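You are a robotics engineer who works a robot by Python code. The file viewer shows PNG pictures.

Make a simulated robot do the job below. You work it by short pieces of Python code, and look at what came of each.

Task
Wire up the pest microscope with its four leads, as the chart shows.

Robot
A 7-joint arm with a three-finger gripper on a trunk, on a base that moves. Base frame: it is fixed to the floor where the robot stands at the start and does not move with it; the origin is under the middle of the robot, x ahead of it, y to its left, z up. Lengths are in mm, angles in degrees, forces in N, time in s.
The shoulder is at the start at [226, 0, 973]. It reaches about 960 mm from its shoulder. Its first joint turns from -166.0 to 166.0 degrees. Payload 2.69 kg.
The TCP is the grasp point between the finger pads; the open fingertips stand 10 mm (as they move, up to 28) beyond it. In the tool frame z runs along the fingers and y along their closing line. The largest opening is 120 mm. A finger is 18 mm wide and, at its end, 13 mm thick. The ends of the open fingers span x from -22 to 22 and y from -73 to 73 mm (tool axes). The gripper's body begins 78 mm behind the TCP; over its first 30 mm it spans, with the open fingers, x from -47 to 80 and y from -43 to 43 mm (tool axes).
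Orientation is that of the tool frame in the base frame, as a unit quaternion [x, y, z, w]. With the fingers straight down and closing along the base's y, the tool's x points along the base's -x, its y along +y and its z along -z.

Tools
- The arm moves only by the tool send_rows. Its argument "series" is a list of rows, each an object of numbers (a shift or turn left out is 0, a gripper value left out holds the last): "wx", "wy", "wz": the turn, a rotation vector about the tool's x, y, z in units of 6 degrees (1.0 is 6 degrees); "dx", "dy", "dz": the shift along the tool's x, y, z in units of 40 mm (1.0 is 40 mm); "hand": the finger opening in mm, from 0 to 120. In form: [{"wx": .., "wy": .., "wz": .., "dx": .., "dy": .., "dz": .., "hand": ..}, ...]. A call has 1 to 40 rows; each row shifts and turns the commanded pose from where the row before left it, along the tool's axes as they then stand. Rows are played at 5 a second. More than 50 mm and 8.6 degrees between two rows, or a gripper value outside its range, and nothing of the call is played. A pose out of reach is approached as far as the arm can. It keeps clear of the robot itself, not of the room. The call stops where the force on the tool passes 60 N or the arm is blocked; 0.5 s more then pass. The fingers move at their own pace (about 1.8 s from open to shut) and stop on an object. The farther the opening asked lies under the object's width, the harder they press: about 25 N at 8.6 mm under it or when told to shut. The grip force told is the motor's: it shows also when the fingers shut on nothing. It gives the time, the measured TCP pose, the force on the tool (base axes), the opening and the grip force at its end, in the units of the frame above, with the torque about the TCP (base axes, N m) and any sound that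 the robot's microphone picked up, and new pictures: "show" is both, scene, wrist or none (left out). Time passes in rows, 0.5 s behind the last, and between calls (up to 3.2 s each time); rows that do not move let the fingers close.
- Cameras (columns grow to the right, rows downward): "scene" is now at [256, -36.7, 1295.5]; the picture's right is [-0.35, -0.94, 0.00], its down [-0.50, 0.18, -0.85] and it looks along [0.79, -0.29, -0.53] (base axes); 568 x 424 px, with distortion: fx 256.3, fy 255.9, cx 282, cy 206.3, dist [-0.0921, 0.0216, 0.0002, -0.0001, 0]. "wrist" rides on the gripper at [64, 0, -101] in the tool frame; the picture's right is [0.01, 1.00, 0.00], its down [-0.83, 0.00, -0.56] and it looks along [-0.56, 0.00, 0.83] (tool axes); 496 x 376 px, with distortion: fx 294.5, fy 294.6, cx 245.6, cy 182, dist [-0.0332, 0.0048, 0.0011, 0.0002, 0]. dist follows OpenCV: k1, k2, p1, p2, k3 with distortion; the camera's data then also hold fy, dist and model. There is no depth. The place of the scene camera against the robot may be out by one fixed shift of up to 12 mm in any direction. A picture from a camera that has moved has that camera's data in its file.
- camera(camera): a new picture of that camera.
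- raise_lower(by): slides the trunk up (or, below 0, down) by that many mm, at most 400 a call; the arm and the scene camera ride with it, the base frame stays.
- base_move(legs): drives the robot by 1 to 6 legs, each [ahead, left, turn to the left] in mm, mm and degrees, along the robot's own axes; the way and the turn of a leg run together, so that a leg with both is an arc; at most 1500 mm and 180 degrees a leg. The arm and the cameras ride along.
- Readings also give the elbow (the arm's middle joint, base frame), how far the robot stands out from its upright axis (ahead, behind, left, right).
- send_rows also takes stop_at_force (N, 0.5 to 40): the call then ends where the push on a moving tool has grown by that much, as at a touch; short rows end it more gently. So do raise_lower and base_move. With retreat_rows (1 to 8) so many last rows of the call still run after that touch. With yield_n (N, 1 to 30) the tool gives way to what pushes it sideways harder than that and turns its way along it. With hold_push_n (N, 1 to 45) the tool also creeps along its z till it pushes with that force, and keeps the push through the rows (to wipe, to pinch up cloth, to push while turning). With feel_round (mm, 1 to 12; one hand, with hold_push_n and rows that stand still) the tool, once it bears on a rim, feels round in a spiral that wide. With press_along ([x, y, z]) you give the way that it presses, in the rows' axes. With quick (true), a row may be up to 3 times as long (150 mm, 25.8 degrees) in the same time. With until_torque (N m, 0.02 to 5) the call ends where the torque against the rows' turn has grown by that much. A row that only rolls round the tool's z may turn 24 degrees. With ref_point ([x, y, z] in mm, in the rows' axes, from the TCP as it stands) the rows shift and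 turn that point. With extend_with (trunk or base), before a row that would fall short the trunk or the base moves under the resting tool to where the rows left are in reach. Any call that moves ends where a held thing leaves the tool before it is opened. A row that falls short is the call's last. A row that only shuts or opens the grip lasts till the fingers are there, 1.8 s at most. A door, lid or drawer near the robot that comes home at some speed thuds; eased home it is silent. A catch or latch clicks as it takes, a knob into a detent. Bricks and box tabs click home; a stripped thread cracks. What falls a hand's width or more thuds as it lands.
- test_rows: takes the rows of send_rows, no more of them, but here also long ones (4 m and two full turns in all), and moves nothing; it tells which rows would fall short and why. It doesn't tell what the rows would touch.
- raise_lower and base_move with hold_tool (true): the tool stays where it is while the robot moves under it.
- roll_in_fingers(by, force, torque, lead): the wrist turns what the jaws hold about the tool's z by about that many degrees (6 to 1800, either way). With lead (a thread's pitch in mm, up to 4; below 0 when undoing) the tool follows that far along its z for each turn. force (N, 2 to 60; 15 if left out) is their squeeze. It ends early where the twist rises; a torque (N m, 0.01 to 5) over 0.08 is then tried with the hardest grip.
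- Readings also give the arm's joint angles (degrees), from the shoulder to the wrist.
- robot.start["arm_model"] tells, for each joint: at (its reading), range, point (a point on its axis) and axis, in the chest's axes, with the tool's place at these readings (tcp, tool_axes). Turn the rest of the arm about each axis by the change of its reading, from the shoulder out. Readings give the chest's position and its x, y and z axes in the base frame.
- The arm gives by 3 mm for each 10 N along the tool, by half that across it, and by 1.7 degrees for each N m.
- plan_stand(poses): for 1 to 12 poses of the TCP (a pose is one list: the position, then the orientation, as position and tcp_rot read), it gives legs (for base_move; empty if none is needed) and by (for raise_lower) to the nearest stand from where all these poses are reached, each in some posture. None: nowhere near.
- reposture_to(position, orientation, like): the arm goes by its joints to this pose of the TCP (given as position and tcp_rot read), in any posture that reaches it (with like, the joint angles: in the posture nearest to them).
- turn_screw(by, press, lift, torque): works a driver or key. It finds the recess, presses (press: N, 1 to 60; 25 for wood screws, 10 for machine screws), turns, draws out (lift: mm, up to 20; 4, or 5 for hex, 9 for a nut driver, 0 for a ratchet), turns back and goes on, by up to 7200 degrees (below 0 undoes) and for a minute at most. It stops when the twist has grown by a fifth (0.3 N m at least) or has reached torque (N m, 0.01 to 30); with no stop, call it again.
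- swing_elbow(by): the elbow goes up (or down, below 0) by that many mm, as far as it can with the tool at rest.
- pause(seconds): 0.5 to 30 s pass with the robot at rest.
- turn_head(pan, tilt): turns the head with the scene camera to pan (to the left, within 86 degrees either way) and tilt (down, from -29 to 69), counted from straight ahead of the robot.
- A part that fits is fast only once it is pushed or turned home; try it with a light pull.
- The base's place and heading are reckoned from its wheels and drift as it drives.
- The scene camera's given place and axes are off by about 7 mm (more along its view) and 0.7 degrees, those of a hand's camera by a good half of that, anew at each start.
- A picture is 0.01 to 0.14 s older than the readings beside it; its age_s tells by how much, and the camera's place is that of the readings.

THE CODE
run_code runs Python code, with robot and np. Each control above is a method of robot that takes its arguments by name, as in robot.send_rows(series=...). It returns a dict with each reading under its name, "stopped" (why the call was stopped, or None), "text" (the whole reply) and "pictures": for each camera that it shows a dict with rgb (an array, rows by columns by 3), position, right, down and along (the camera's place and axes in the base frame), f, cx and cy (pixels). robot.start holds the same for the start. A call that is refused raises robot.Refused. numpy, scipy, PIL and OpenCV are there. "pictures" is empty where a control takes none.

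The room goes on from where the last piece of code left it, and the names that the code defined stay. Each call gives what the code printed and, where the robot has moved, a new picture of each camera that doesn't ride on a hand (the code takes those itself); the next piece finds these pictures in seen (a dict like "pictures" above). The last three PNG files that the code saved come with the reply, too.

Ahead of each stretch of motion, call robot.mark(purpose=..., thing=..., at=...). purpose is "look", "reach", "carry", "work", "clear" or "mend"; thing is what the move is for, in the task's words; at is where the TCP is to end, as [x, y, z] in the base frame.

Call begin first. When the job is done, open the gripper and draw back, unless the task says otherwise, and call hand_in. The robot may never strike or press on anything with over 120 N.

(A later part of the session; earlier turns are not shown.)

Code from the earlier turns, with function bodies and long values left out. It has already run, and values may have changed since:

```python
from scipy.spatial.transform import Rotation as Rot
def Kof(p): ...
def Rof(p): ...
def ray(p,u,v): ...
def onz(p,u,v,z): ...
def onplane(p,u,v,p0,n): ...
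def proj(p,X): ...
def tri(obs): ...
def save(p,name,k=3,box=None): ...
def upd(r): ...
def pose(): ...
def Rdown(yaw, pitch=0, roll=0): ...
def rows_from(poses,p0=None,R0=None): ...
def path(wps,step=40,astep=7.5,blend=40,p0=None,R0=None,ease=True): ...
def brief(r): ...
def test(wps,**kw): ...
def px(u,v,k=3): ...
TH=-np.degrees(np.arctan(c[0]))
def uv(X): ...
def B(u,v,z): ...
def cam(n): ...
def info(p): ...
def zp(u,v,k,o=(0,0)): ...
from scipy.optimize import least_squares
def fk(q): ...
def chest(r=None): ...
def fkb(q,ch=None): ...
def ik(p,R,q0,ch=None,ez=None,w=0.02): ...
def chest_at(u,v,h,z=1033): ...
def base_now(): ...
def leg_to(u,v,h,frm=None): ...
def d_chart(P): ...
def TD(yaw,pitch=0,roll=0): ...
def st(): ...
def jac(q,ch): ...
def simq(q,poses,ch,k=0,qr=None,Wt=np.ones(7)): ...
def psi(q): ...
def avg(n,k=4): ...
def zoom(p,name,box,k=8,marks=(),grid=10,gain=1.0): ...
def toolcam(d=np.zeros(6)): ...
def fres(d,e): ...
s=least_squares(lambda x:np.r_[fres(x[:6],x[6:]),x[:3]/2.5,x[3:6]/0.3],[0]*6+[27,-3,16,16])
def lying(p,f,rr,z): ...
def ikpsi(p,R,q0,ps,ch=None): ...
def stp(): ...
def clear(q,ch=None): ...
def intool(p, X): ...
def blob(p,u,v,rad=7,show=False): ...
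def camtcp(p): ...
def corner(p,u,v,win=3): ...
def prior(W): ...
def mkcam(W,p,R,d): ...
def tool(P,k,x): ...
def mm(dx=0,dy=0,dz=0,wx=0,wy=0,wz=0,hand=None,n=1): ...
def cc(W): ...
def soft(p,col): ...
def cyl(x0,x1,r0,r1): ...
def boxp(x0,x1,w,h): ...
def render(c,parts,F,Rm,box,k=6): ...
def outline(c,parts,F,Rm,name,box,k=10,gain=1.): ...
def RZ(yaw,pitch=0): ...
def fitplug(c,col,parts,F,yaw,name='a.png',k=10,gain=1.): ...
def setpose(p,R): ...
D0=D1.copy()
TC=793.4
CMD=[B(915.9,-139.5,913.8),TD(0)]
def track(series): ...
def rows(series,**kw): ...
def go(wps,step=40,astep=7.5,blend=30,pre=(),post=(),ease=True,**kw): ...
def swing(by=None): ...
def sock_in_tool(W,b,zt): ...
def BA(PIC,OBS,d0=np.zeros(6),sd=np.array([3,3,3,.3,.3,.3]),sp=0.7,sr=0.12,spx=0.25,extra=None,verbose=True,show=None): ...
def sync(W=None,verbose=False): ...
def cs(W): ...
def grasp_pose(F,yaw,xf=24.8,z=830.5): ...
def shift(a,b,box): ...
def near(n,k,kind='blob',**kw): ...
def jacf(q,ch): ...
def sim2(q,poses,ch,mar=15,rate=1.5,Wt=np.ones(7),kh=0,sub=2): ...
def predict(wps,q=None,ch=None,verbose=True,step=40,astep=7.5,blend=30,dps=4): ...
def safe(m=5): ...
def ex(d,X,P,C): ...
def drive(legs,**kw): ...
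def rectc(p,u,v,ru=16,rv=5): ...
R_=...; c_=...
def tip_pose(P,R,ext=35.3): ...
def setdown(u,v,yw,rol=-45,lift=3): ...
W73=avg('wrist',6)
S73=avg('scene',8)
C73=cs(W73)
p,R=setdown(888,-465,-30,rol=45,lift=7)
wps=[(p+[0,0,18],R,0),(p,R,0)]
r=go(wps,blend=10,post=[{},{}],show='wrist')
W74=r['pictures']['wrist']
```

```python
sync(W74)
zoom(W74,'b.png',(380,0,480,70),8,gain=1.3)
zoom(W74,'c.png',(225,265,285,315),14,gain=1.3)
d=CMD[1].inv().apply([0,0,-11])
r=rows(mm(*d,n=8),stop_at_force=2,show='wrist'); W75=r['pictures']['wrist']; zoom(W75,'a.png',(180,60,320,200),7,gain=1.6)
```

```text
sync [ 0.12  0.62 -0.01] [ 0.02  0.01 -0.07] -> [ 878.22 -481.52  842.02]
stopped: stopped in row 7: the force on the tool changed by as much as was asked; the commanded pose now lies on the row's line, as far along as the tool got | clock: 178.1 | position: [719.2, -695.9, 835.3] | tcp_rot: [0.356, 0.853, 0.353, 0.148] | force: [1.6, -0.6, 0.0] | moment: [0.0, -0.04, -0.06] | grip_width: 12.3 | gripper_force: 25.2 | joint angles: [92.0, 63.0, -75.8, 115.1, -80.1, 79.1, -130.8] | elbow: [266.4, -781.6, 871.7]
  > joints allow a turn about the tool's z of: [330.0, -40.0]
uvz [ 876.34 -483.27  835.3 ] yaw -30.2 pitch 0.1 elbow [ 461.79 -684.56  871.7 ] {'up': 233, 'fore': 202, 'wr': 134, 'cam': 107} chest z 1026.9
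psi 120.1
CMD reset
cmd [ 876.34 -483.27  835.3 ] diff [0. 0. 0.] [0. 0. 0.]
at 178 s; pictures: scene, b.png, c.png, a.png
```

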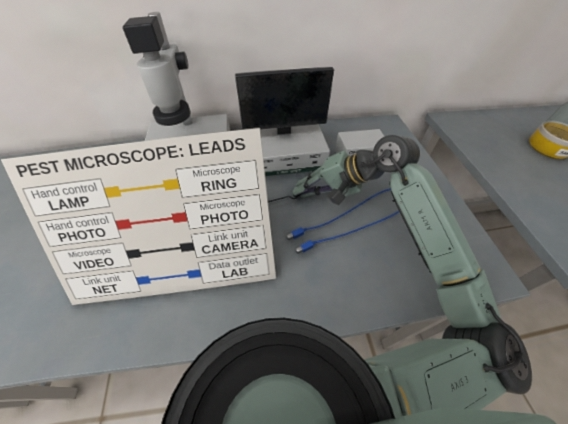

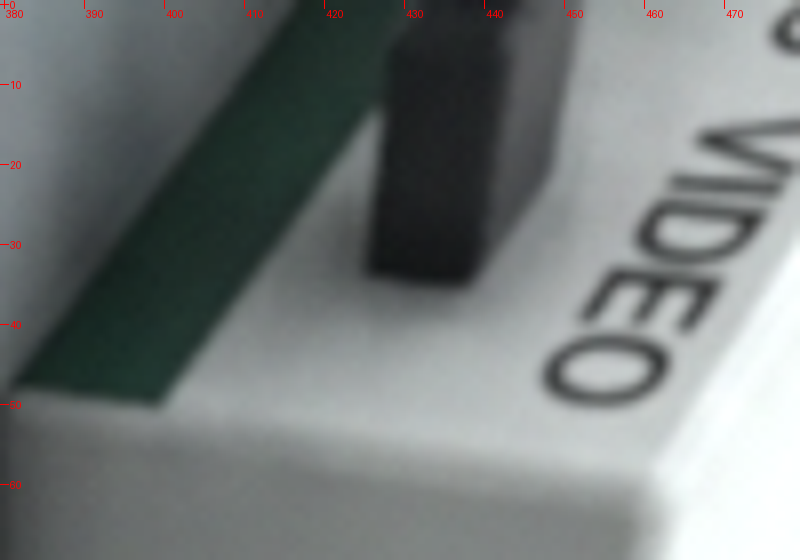

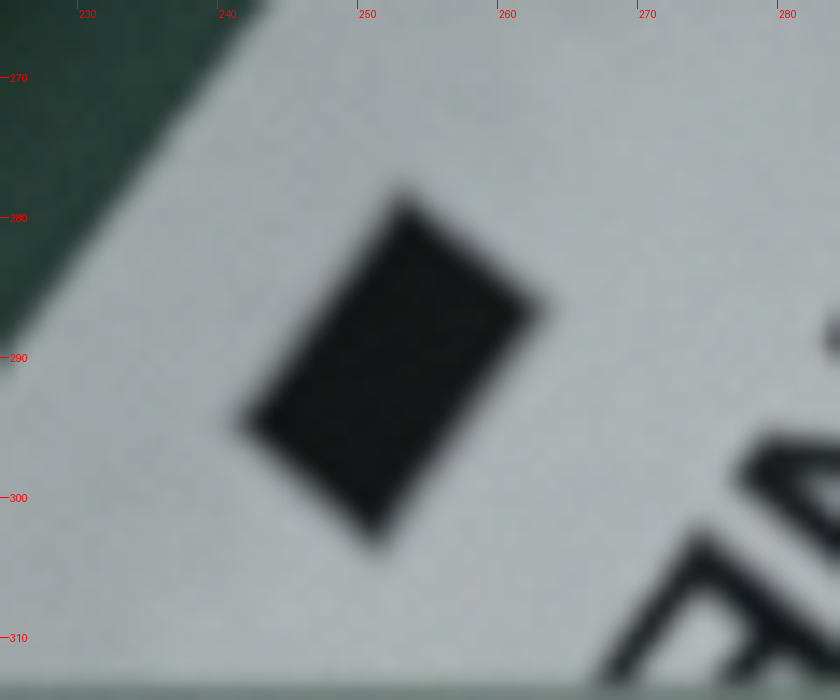

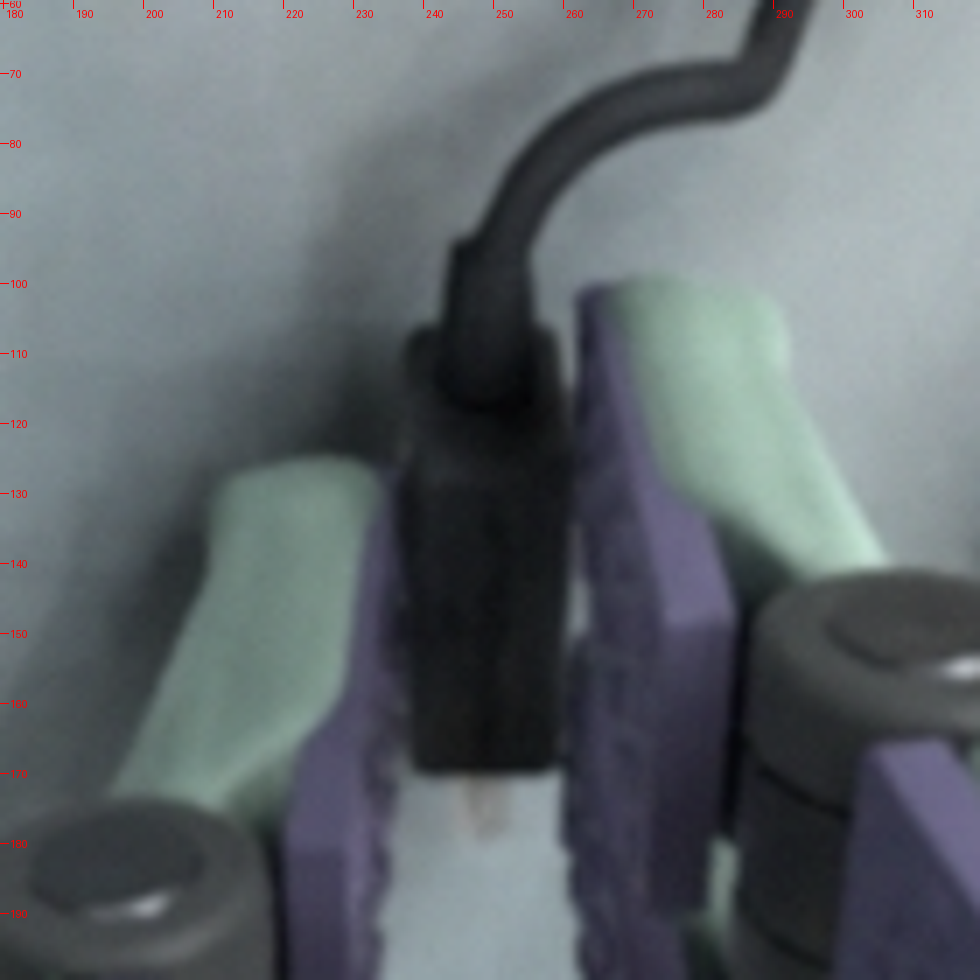

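```python
p0,R0=CMD[0].copy(),CMD[1]
away=B(np.cos(np.radians(240)),np.sin(np.radians(240)),0)-B(0,0,0)
p1=p0+R0.apply([0,2.2,0])
Fexp=B(886,-468,800)+ (B(np.cos(np.radians(-30)),np.sin(np.radians(-30)),0)-B(0,0,0))*12.8
ph,Rh=grasp_pose(Fexp,-30,24.5,866)
wps=[(p1+away*12+[0,0,0.8],R0,17),(p1+away*24+[0,0,3],R0,17),(p1+away*28+[0,0,22],TD(-30,0,35),24),(ph,Rh,32)]
predict(wps,blend=6,step=14); assert safe(10)
robot.mark(purpose='clear',thing='black lead, free plug',at=[float(x) for x in ph])
r=go(wps,step=14,blend=6,pre=mm(dy=2.2,hand=17)+[{}],show='wrist'); W76=avg('wrist',4); save(W76,'a.png',2)
```

```text
end [  70.   92.  -80.  113.  -84.   98. -106.] psi 94 min {'up': 223, 'fore': 72, 'wr': 47, 'cam': 36, 'lim': 17, 'err': 0, 'worst': 72}
stopped: None | clock: 180.8 | position: [725.4, -673.5, 866.0] | tcp_rot: [0.383, 0.924, 0.0, -0.001] | force: [0.4, 0.2, 0.3] | moment: [-0.02, 0.03, 0.02] | grip_width: 32.1 | gripper_force: 0.2 | joint angles: [69.5, 92.1, -80.3, 113.0, -84.2, 98.1, -106.0] | elbow: [397.6, -817.1, 1047.3]
  > joints allow a turn about the tool's z of: [280.0, -60.0]
uvz [ 876.46 -460.03  866.  ] yaw -29.8 pitch -0.1 elbow [ 597.7  -684.46 1047.3 ] {'up': 223, 'fore': 71, 'wr': 47, 'cam': 37} chest z 1026.9
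psi 93.6
cmd [ 876.02 -461.89  866.  ] diff [0.44 1.86 0.  ] [0.04 0.11 0.15]
at 181 s; pictures: scene, a.png
```

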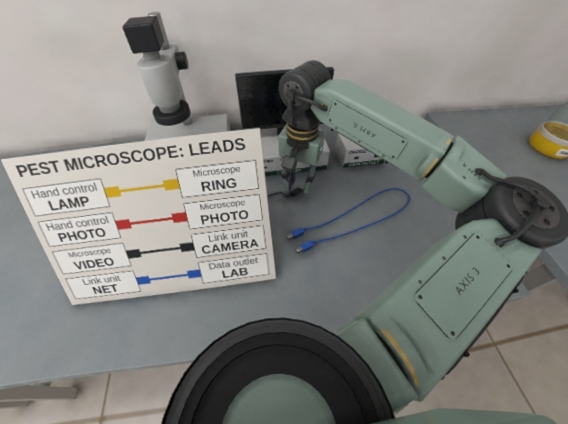

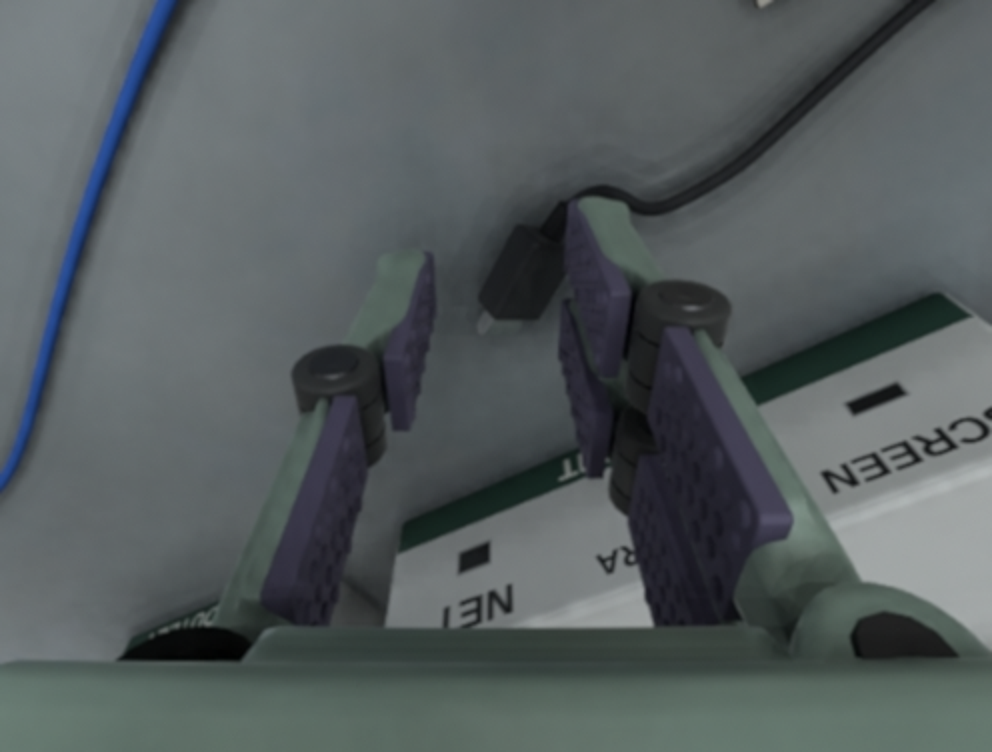

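```python
W76=avg('wrist',10); sync(W76); S76=avg('scene',10)
zoom(W76,'a.png',(225,85,345,180),9,gain=2.6)
zoom(S76,'b.png',(265,175,315,210),20,gain=1.8,grid=5)
```

```text
sync [ 0.2   0.63 -0.27] [0.02 0.02 0.06] -> [ 876.22 -461.26  865.73]
at 181 s; pictures: a.png, b.png
```

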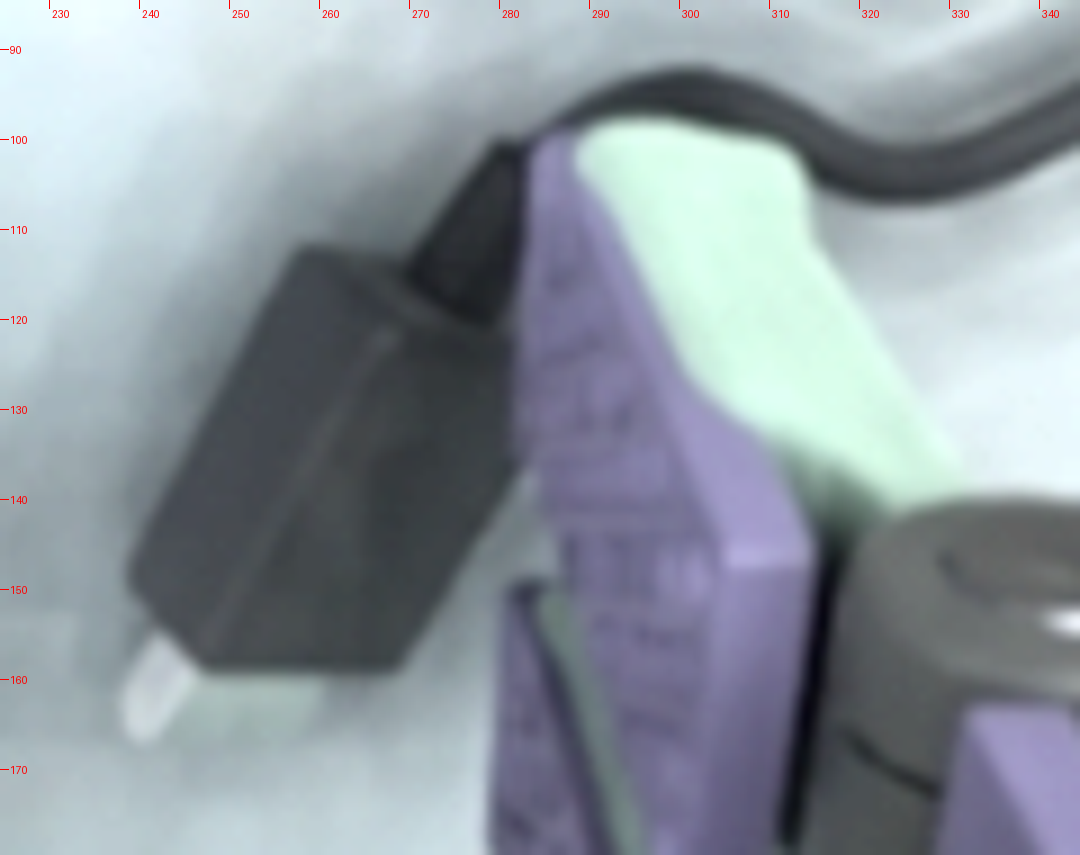

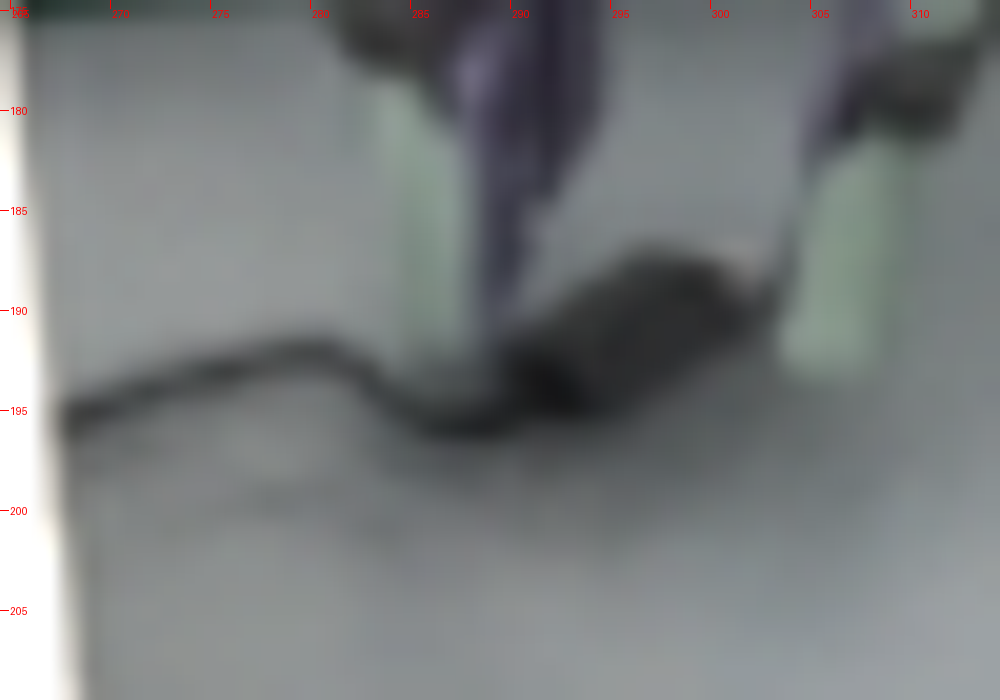

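```python
C76=cs(W76)
# plug frame: a along (to tip), w across the broad face (up when on edge), t thickness (to image right)
def plugR(yw,pit,lean): return Rot.from_euler('z',TH+yw,degrees=True)*Rot.from_euler('y',-pit,degrees=True)*Rot.from_euler('x',lean,degrees=True)
La,Wd,Tk=25.6,20.7,10.5
P3=lambda a,t,w:np.array([a*La/2,t*Tk/2,w*Wd/2])
obs=[(P3(-1,-1,1),(257.5,111.3)),(P3(-1,1,1),(268.3,120.8)),(P3(1,-1,1),(238,149.3)),(P3(1,1,1),(246.8,159.6)),(P3(1,1,-1),(269.3,159.3))]
allc=np.array([P3(a,t,w) for a in(-1,1) for t in(-1,1) for w in(-1,1)])
def res(x):
    R=plugR(*x[3:]);c=B(*x[:3])
    return np.r_[np.concatenate([np.array(proj(C76,c+R.apply(p)))[:2]-np.array(o) for p,o in obs]),(min((c+R.apply(allc))[:,2])-TC)*2]
s=least_squares(res,[886,-468,804,-55,0,40]); print(s.x,np.round(s.fun,1))
R_=plugR(*s.x[3:]);c_=B(*s.x[:3])
for p in allc: print(p,uv(c_+R_.apply(p)))
zoom(W76,'a.png',(225,85,345,180),9,gain=2.6,marks=[tuple(proj(C76,c_+R_.apply(p))[:2]) for p in allc])
```

```text
Traceback (most recent call last):
  File "code130", line 11, in <module>
    s=least_squares(res,[886,-468,804,-55,0,40]); print(s.x,np.round(s.fun,1))
  File "code130", line 10, in res
    return np.r_[np.concatenate([np.array(proj(C76,c+R.apply(p)))[:2]-np.array(o) for p,o in obs]),(min((c+R.apply(allc))[:,2])-TC)*2]
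           ~~~~~^^^^^^^^^^^^^^^^^^^^^^^^^^^^^^^^^^^^^^^^^^^^^^^^^^^^^^^^^^^^^^^^^^^^^^^^^^^^^^^^^^^^^^^^^^^^^^^^^^^^^^^^^^^^^^^^^^^^^^
ValueError: all the input arrays must have same number of dimensions, but the array at index 0 has 2 dimension(s) and the array at index 1 has 1 dimension(s)
at 181 s; pictures: none, as the robot has not moved
```

```python
pj=lambda C,X:np.ravel(proj(C,X))[:2]
def res(x):
    R=plugR(*x[3:]);c=B(*x[:3])
    return np.r_[np.concatenate([pj(C76,c+R.apply(p))-np.array(o) for p,o in obs]),(min((c+R.apply(allc))[:,2])-TC)*2]
s=least_squares(res,[886,-468,804,-55,0,40]); print(s.x,np.round(s.fun,1))
R_=plugR(*s.x[3:]);c_=B(*s.x[:3])
for p in allc: print(p,uv(c_+R_.apply(p)))
zoom(W76,'a.png',(225,85,345,180),9,gain=2.6,marks=[tuple(pj(C76,c_+R_.apply(p))) for p in allc])
```

```text
[ 888.4  -457.81  804.69  -56.26    3.14   51.05] [-0.6  0.2  0.2  0.4 -0.6 -0.5  0.8 -0.6  0.2  0.5  0. ]
[-12.8   -5.25 -10.35] [ 885.57 -445.03  793.42]
[-12.8   -5.25  10.35] [ 871.79 -453.38  806.41]
[-12.8    5.25 -10.35] [ 890.81 -440.99  801.57]
[-12.8    5.25  10.35] [ 877.03 -449.34  814.56]
[ 12.8   -5.25 -10.35] [ 899.77 -466.29  794.82]
[12.8  -5.25 10.35] [ 885.99 -474.63  807.81]
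[ 12.8    5.25 -10.35] [ 905.01 -462.25  802.97]
[12.8   5.25 10.35] [ 891.23 -470.6   815.97]
at 181 s; pictures: a.png
```

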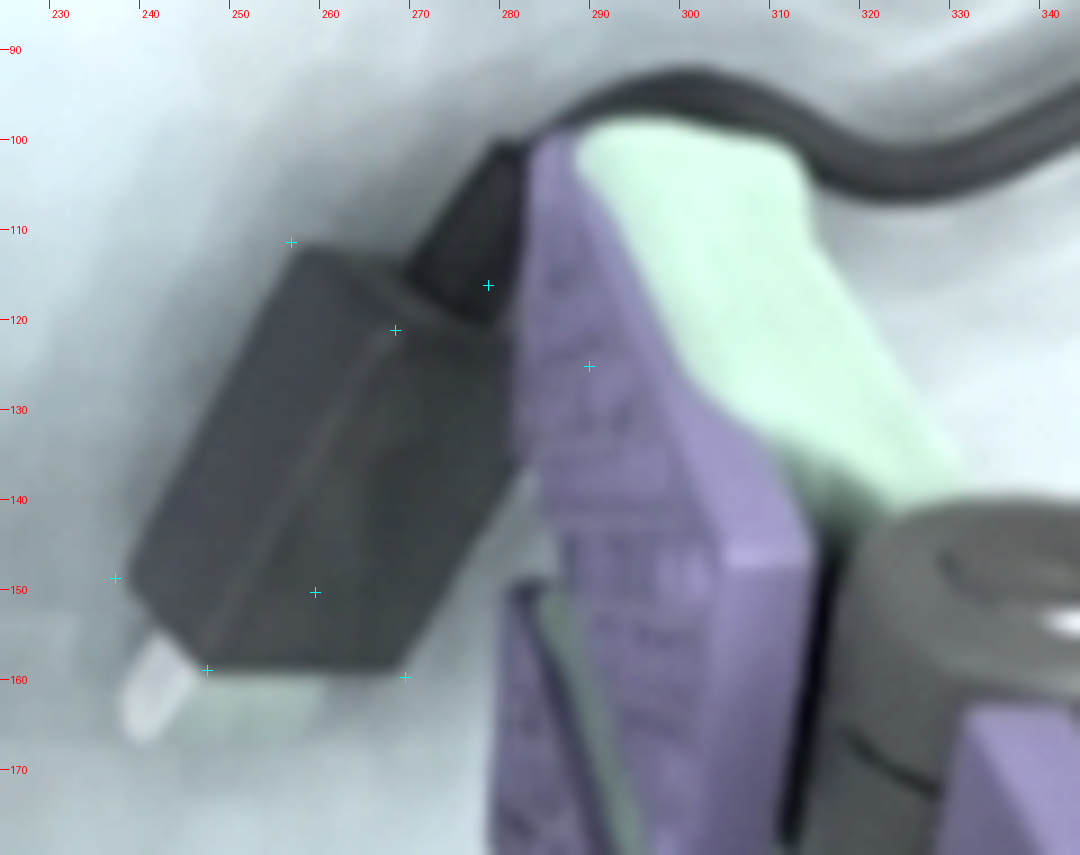

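```python
yw=-56.3; Rp=TD(yw)
E0=c_+R_.apply(P3(0,1,1)); PV=c_+R_.apply(P3(0,-1,-1)); left=Rp.apply([0,-1,0])
E1=PV+left*20.7
def tp(E,z,dl=0): 
    p=E-Rp.apply([0,20.5,0])+left*dl; p[2]=z; return p
Fflat=PV+left*10.35+Rp.apply([-12.8,0,0])
ph,Rh=grasp_pose(Fflat,yw,24.5,858)
w1=[(tp(E0,858,-1),Rp,32),(tp(E0,852.5,-1),Rp,32)]
predict(w1+[(tp(E1,838),Rp,32),(ph,Rh,32)],blend=4); assert safe(10)
robot.mark(purpose='mend',thing='black lead, free plug (press it flat)',at=[float(x) for x in tp(E1,838)])
r=go(w1,step=14,blend=4)
r=go([(tp(E0,845.5,7),Rp,32),(tp(E1,840,0),Rp,32),(tp(E1,837,0.5),Rp,32)],step=3,blend=1,ease=False,stop_at_force=7,show='wrist')
zoom(r['pictures']['wrist'],'a.png',(200,60,360,200),6,gain=2.2)
```

```text
end [ 69.  93. -82. 113. -84.  97. -78.] psi 92 min {'up': 221, 'fore': 63, 'wr': 41, 'cam': 37, 'lim': 17, 'err': 0, 'worst': 63}
stopped: None | clock: 182.2 | position: [715.3, -679.9, 852.1] | tcp_rot: [0.583, 0.812, -0.001, 0.0] | force: [0.6, -0.4, 0.7] | moment: [-0.02, -0.01, 0.01] | grip_width: 32.1 | gripper_force: 0.0 | joint angles: [71.7, 92.2, -82.3, 114.6, -84.8, 96.2, -80.5] | elbow: [382.9, -820.2, 1046.5]
  > joints allow a turn about the tool's z of: [250.0, -90.0]
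uvz [ 868.39 -468.85  852.1 ] yaw -56.2 pitch 0.1 elbow [ 584.33 -691.3  1046.5 ] {'up': 227, 'fore': 68, 'wr': 48, 'cam': 40} chest z 1026.9
psi 92.3
cmd [ 867.9  -470.79  852.5 ] diff [ 0.48  1.94 -0.4 ] [-0.09  0.07  0.13]
stopped: None | clock: 184.1 | position: [704.4, -685.6, 835.7] | tcp_rot: [0.582, 0.813, 0.0, 0.0] | force: [-0.1, -0.8, 0.6] | moment: [-0.02, 0.0, 0.01] | grip_width: 32.1 | gripper_force: 0.0 | joint angles: [74.0, 90.9, -83.9, 116.4, -86.4, 95.1, -81.2] | elbow: [369.1, -820.0, 1038.1]
  > joints allow a turn about the tool's z of: [250.0, -90.0]
uvz [ 859.36 -477.21  835.7 ] yaw -56.0 pitch 0.0 elbow [ 570.96 -694.72 1038.1 ] {'up': 230, 'fore': 68, 'wr': 50, 'cam': 45} chest z 1026.9
psi 92.4
cmd [ 857.98 -478.79  837.  ] diff [ 1.38  1.59 -1.3 ] [-0.    0.    0.29]
at 184 s; pictures: scene, a.png
```

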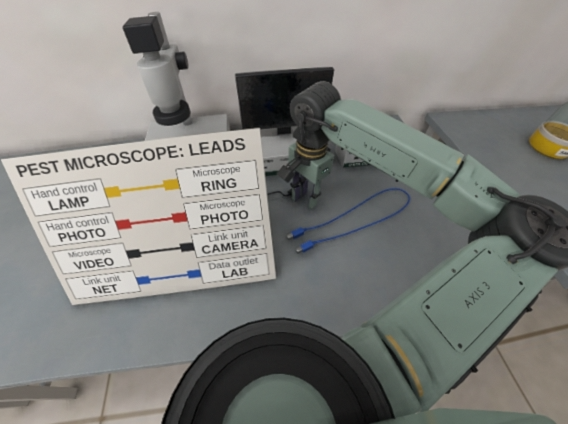

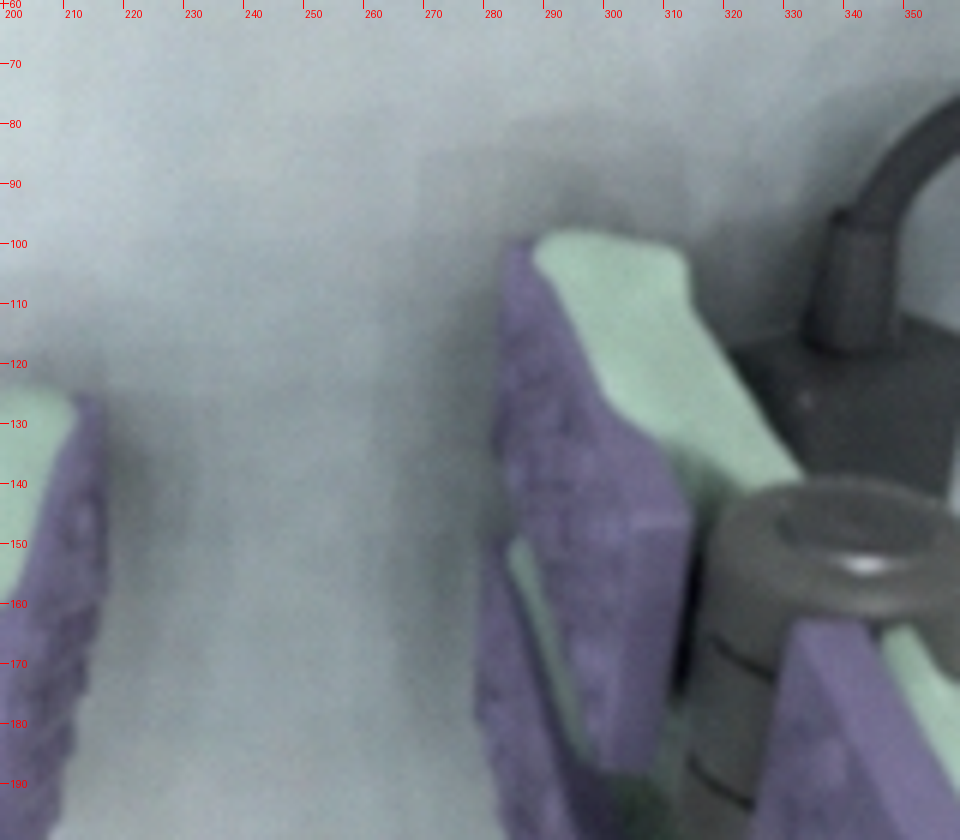

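```python
W77=avg('wrist',10); S77=avg('scene',10); sync(W77)
save(W77,'a.png',2)
zoom(W77,'b.png',(300,40,460,190),7,gain=2.4)
zoom(S77,'c.png',(265,175,325,215),18,gain=1.8,grid=5)
```

```text
sync [ 0.29  0.81 -0.17] [0.01 0.   0.1 ] -> [ 858.26 -477.98  836.83]
at 184 s; pictures: a.png, b.png, c.png
```

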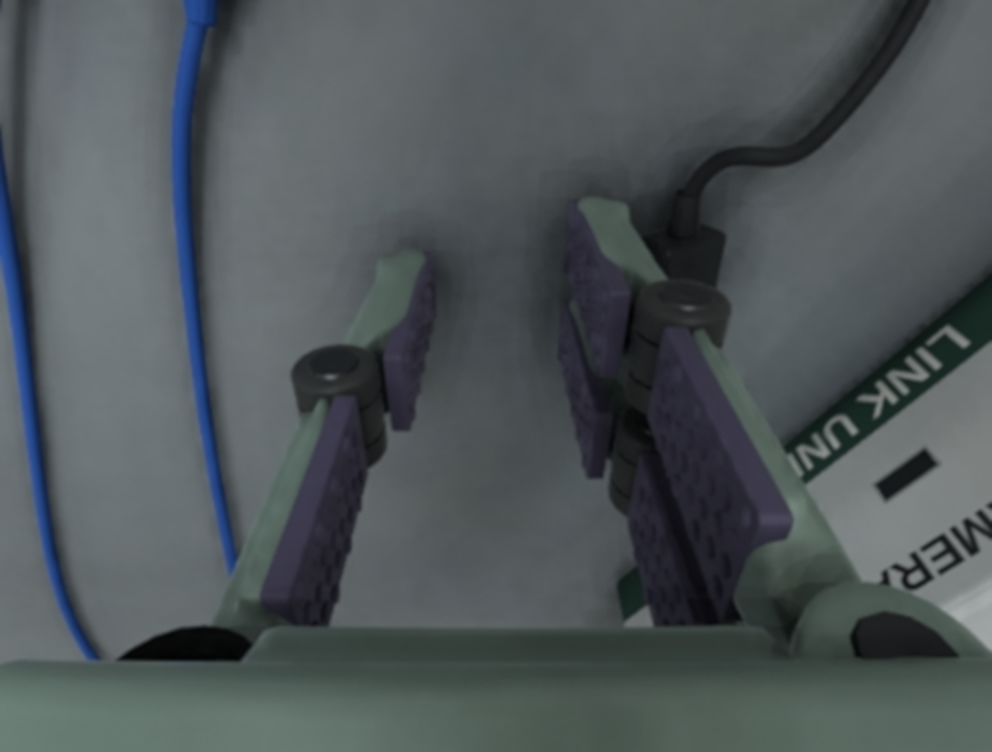

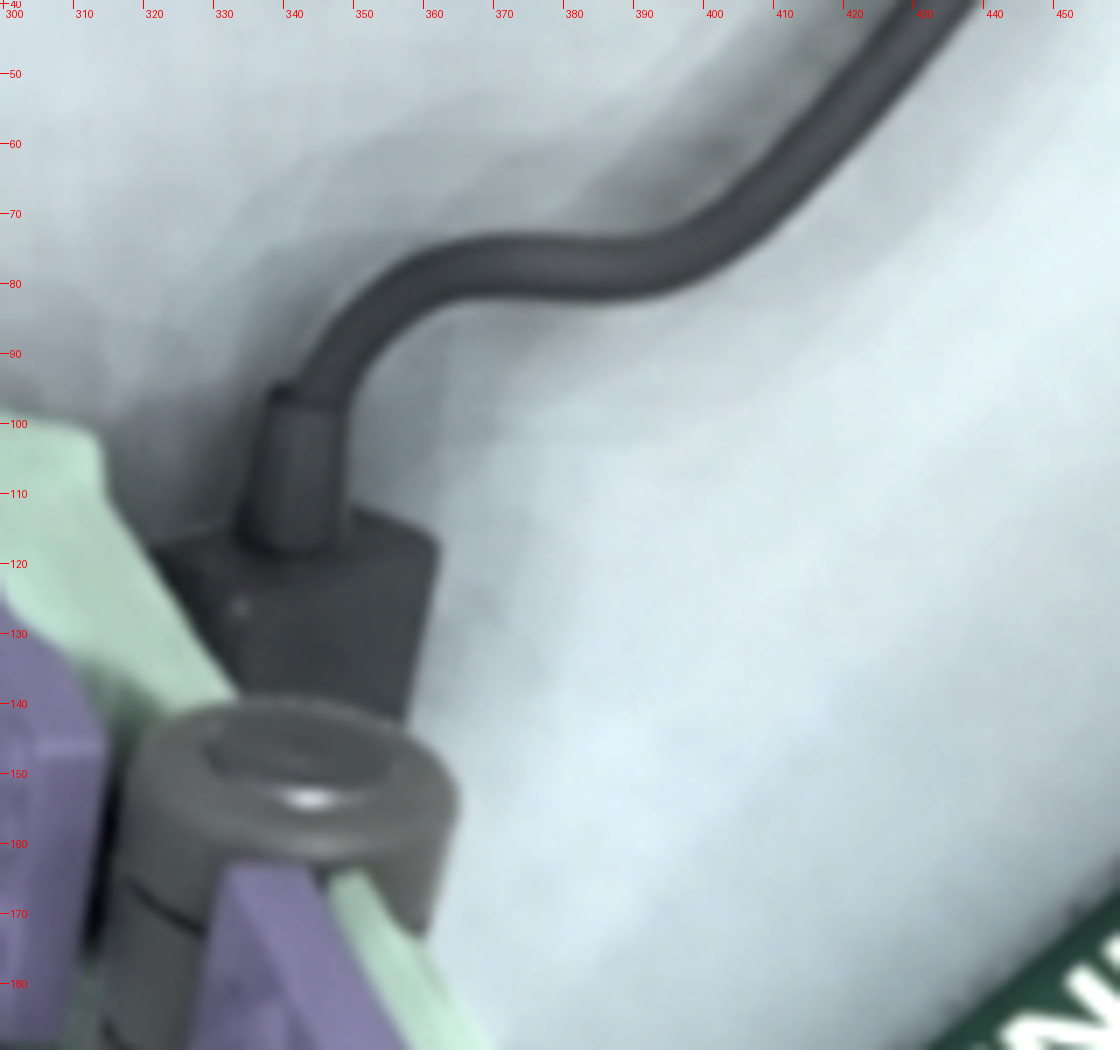

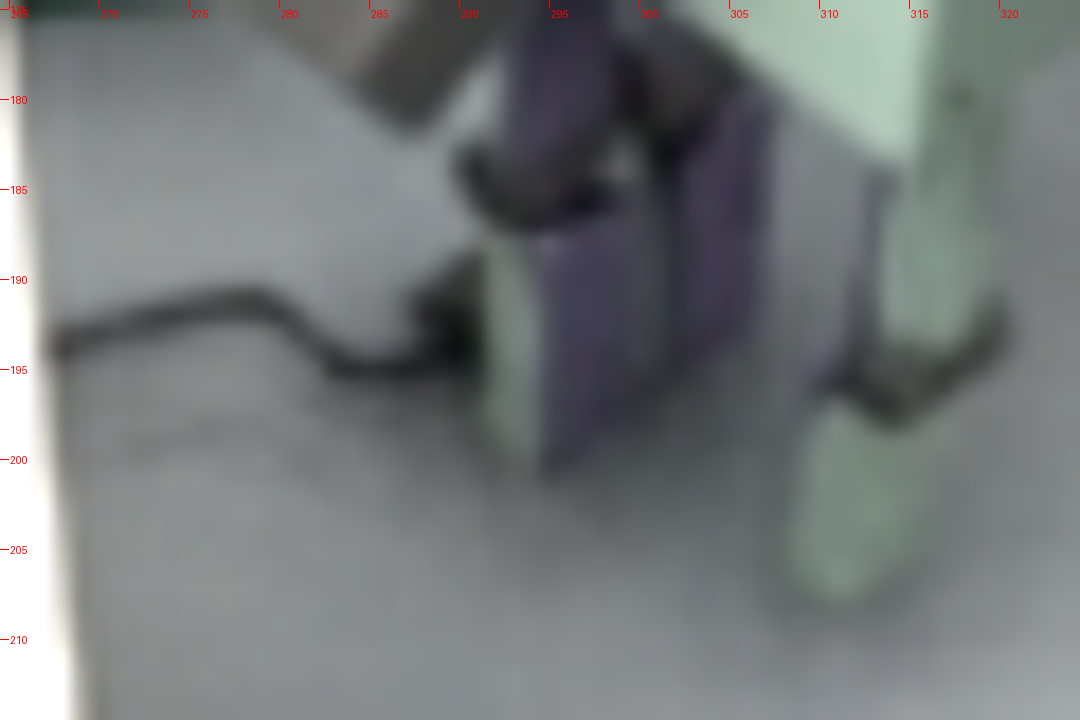

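```python
C77=cs(W77)
def fitplug(C,obs,x0,lines=(),table=True,dims=None):
    def res(x):
        R=plugR(*x[3:]);c=B(*x[:3])
        o=[pj(C,c+R.apply(p))-np.array(o) for p,o in obs]
        for pa,pb,q in lines:
            a=pj(C,c+R.apply(pa));b=pj(C,c+R.apply(pb));d=(b-a)/np.linalg.norm(b-a);e=np.array(q)-a
            o.append([d[0]*e[1]-d[1]*e[0]])
        if table: o.append([(min((c+R.apply(allc))[:,2])-TC)*2])
        return np.concatenate(o)
    s=least_squares(res,x0);print(s.x.round(1),np.round(s.fun,1))
    return B(*s.x[:3]),plugR(*s.x[3:]),s.x
c_,R_,xs=fitplug(C77,[(P3(-1,1,1),(333.7,126.3)),(P3(-1,1,-1),(363,117)),(P3(-1,-1,-1),(350,110.5))],[893,-452,804,-56,3,55],
  lines=[(P3(-1,1,-1),P3(1,1,-1),(357.5,142)),(P3(-1,-1,-1),P3(-1,-1,1),(322,117.8))])
zoom(W77,'b.png',(300,80,400,180),10,gain=2.4,marks=[tuple(pj(C77,c_+R_.apply(p))) for p in allc])
zoom(W77,'c.png',(425,215,480,260),16,gain=1.3,grid=5)
```

```text
[ 893.9 -452.2  803.5  -56.8   -1.8   59.3] [-0.3  0.1  1.5  0.7 -1.8 -0.1  0.8 -0.7 -0.2]
at 184 s; pictures: b.png, c.png
```

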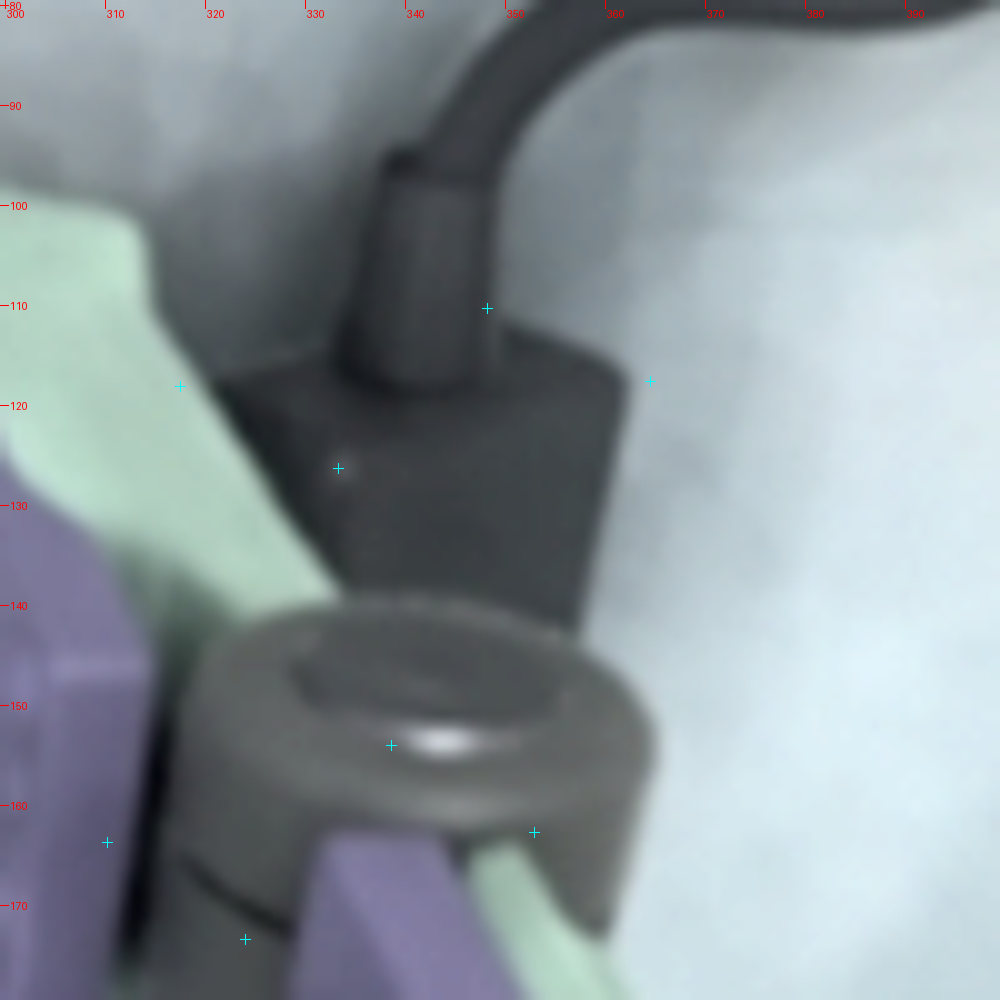

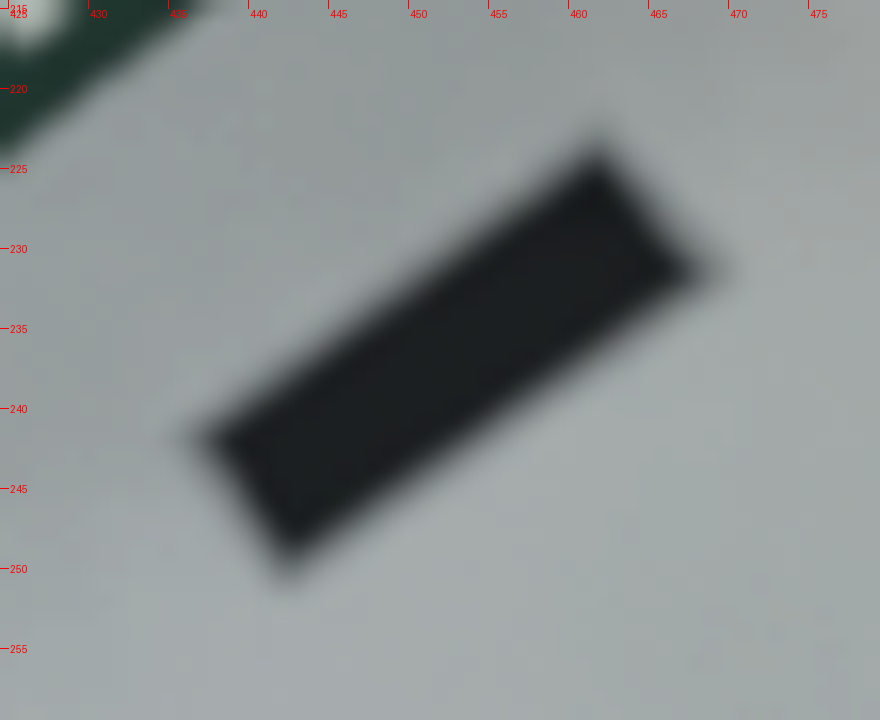

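```python
def diag_pose(c,Rpl,yw,rol,hc,xf=24.5):
    R=TD(yw,0,rol); F=c+Rpl.apply([12.8,0,0]); z=R.apply([0,0,1])
    p=F-R.apply([-xf,-0.3,0]); t=(TC+hc-(p+35.2*z)[2])/z[2]
    return p+t*z,R
pg,Rg=diag_pose(c_,R_,-56.8,-8,4.4); print(uv(pg))
p0=CMD[0].copy(); ph=pg+Rg.apply([0,0,-26])
wps=[(np.r_[p0[:2],858],CMD[1],32),(ph,Rg,30)]
predict(wps,blend=5); assert safe(10)
robot.mark(purpose='reach',thing='black lead, free plug',at=[float(x) for x in pg])
r=go(wps,step=18,blend=5); W78=avg('wrist',10); sync(W78)
zoom(W78,'a.png',(215,85,305,185),10,gain=2.6)
```

```text
[ 891.22 -439.95  832.66]
end [ 60.  97. -86. 106. -80. 100. -77.] psi 87 min {'up': 205, 'fore': 69, 'wr': 50, 'cam': 37, 'lim': 15, 'err': 0, 'worst': 69}
stopped: None | clock: 185.7 | position: [748.6, -656.2, 856.6] | tcp_rot: [0.585, 0.808, -0.057, -0.041] | force: [-1.1, -0.4, 0.4] | moment: [0.01, -0.01, 0.01] | grip_width: 30.6 | gripper_force: 0.0 | joint angles: [60.5, 98.2, -86.6, 105.7, -79.6, 99.0, -77.7] | elbow: [451.9, -797.8, 1076.4]
  > joints allow a turn about the tool's z of: [250.0, -90.0]
uvz [ 894.32 -437.26  856.6 ] yaw -56.6 pitch 0.0 elbow [ 645.06 -651.61 1076.4 ] {'up': 206, 'fore': 69, 'wr': 60, 'cam': 67} chest z 1025.7
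psi 85.5
cmd [ 894.24 -437.97  858.4 ] diff [ 0.08  0.71 -1.8 ] [-0.04  0.04  0.17]
sync [ 0.18  0.18 -0.76] [-0.03  0.03  0.08] -> [ 894.43 -437.78  857.64]
at 186 s; pictures: scene, a.png
```

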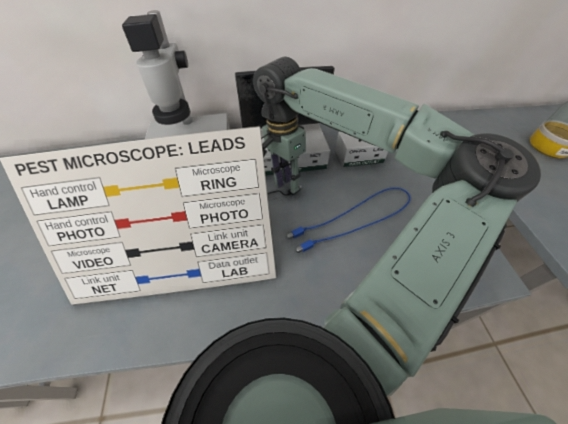

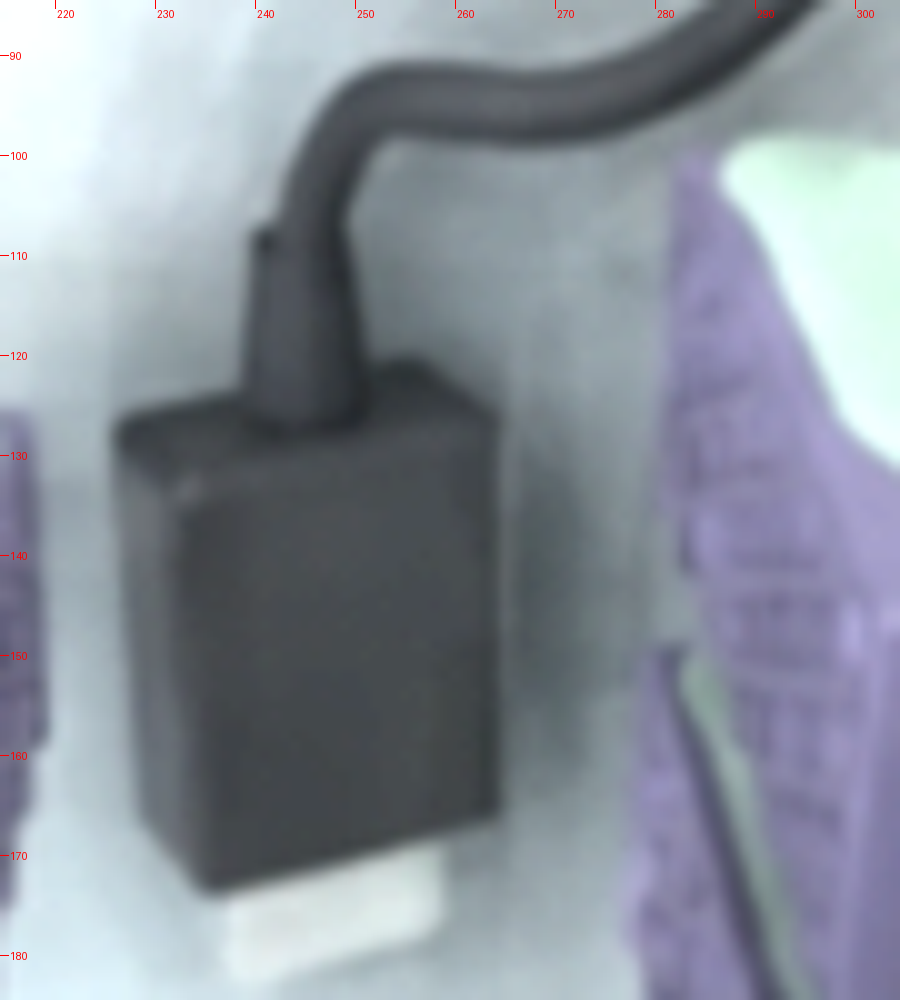

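```python
C78=cs(W78)
Wd,Tk=20.3,10.1; allc=np.array([P3(a,t,w) for a in(-1,1) for t in(-1,1) for w in(-1,1)])
o78=[(P3(-1,-1,1),(225.3,126.7)),(P3(-1,1,1),(232.7,133)),(P3(-1,1,-1),(265,125.7)),(P3(-1,-1,-1),(256.3,120.2)),(P3(1,-1,1),(228.3,167)),(P3(1,1,1),(234.5,174.5)),(P3(1,1,-1),(264.7,166.2))]
c_,R_,xs=fitplug(C78,o78,xs)
fitplug(C78,o78,xs,table=False)
zoom(W78,'a.png',(215,85,305,185),10,gain=2.6,marks=[tuple(pj(C78,c_+R_.apply(p))) for p in allc])
C74=mkcam(W74,*camtcp(W74),D0) if False else None
```

```text
[ 893.4 -453.2  804.   -54.6    2.4   54.9] [-0.2  0.4 -0.1 -0.2  0.1  0.2  0.2  0.6 -0.5 -0.   0.4 -0.5  0.2 -0.4  0.1]
[ 893.3 -452.7  805.   -54.7    2.    54.8] [-0.3  0.3 -0.1 -0.2  0.3  0.1  0.2  0.3 -0.6  0.   0.3 -0.3  0.3 -0.3]
at 186 s; pictures: a.png
```

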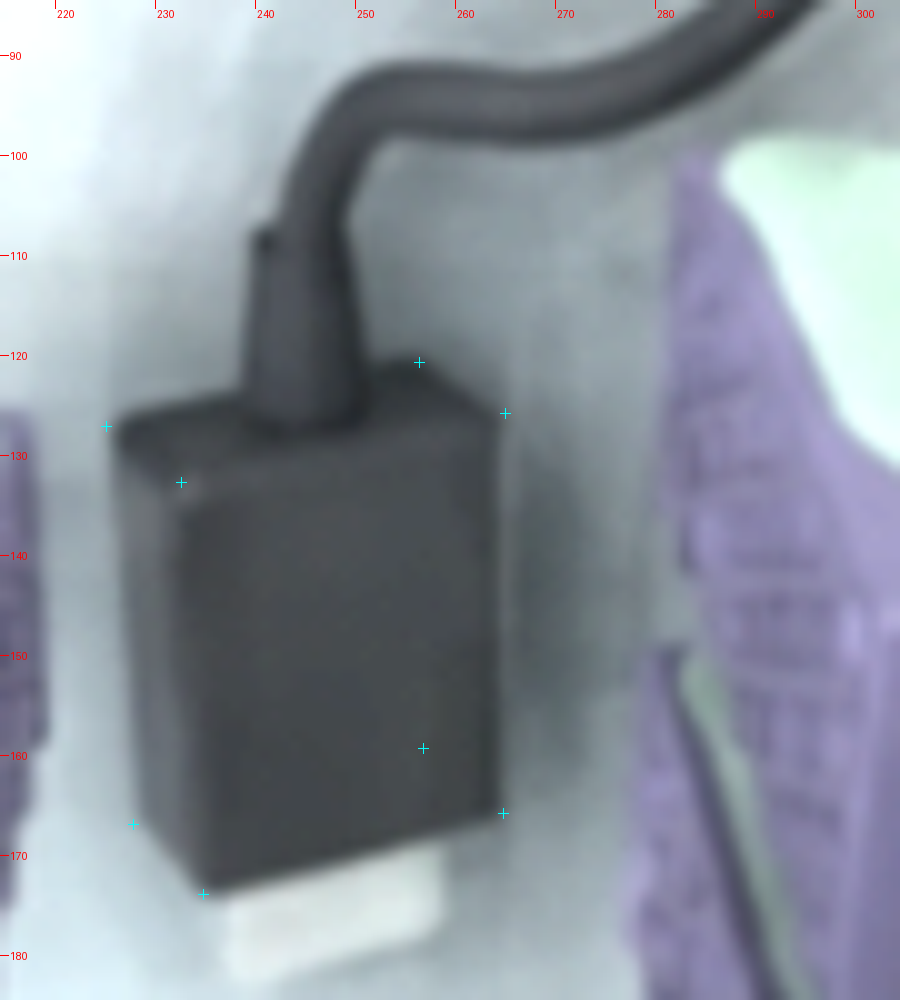

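```python
pg,Rg=diag_pose(c_,R_,-54.6,-10,5.3); print(uv(pg))
wps=[(pg+Rg.apply([0,0,-17]),Rg,30),(pg,Rg,30)]
predict(wps,blend=3); assert safe(10)
r=go(wps,step=10,blend=3,stop_at_force=3.5)
if not r['stopped']:
    r=rows([{'hand':0},{}])
W79=avg('wrist',10); sync(W79); zoom(W79,'a.png',(210,120,300,220),10,gain=2.6)
```

```text
[ 891.06 -440.53  833.37]
end [ 60.  97. -89. 106. -81.  99. -80.] psi 85 min {'up': 202, 'fore': 67, 'wr': 65, 'cam': 78, 'lim': 16, 'err': 0, 'worst': 67}
stopped: None | clock: 187.2 | position: [744.4, -657.8, 833.8] | tcp_rot: [0.572, 0.816, -0.07, -0.049] | force: [-0.5, -0.7, 2.2] | moment: [0.05, 0.01, -0.02] | grip_width: 30.6 | gripper_force: 0.1 | joint angles: [60.0, 96.9, -89.3, 105.7, -81.4, 98.5, -79.3] | elbow: [455.0, -798.8, 1068.6]
  > joints allow a turn about the tool's z of: [260.0, -90.0]
uvz [ 890.68 -439.9   833.8 ] yaw -54.9 pitch 0.0 elbow [ 648.31 -651.77 1068.6 ] {'up': 203, 'fore': 67, 'wr': 64, 'cam': 77} chest z 1025.8
psi 84.9
cmd [ 891.06 -440.53  833.37] diff [-0.37  0.63  0.43] [ 0.06 -0.19 -0.28]
stopped: None | clock: 188.4 | position: [745.9, -659.5, 832.0] | tcp_rot: [0.572, 0.816, -0.07, -0.049] | force: [-0.2, 1.0, -0.3] | moment: [0.01, 0.01, 0.0] | grip_width: 9.6 | gripper_force: 24.9 | joint angles: [60.0, 96.9, -89.3, 105.7, -81.5, 98.5, -79.3] | elbow: [454.7, -797.5, 1068.0]
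  > mean force: [0.53, -0.25, 0.87]
  > joints allow a turn about the tool's z of: [260.0, -90.0]
uvz [ 892.58 -441.15  832.  ] yaw -54.9 pitch 0.0 elbow [ 647.68 -650.59 1068.  ] {'up': 202, 'fore': 67, 'wr': 64, 'cam': 77} chest z 1025.7
psi 84.9
cmd [ 891.06 -440.53  833.37] diff [ 1.52 -0.62 -1.37] [ 0.06 -0.19 -0.28]
sync [ 0.33 -0.2  -0.31] [ 0.   -0.07 -0.1 ] -> [ 891.39 -440.73  833.05]
at 188 s; pictures: scene, a.png
```

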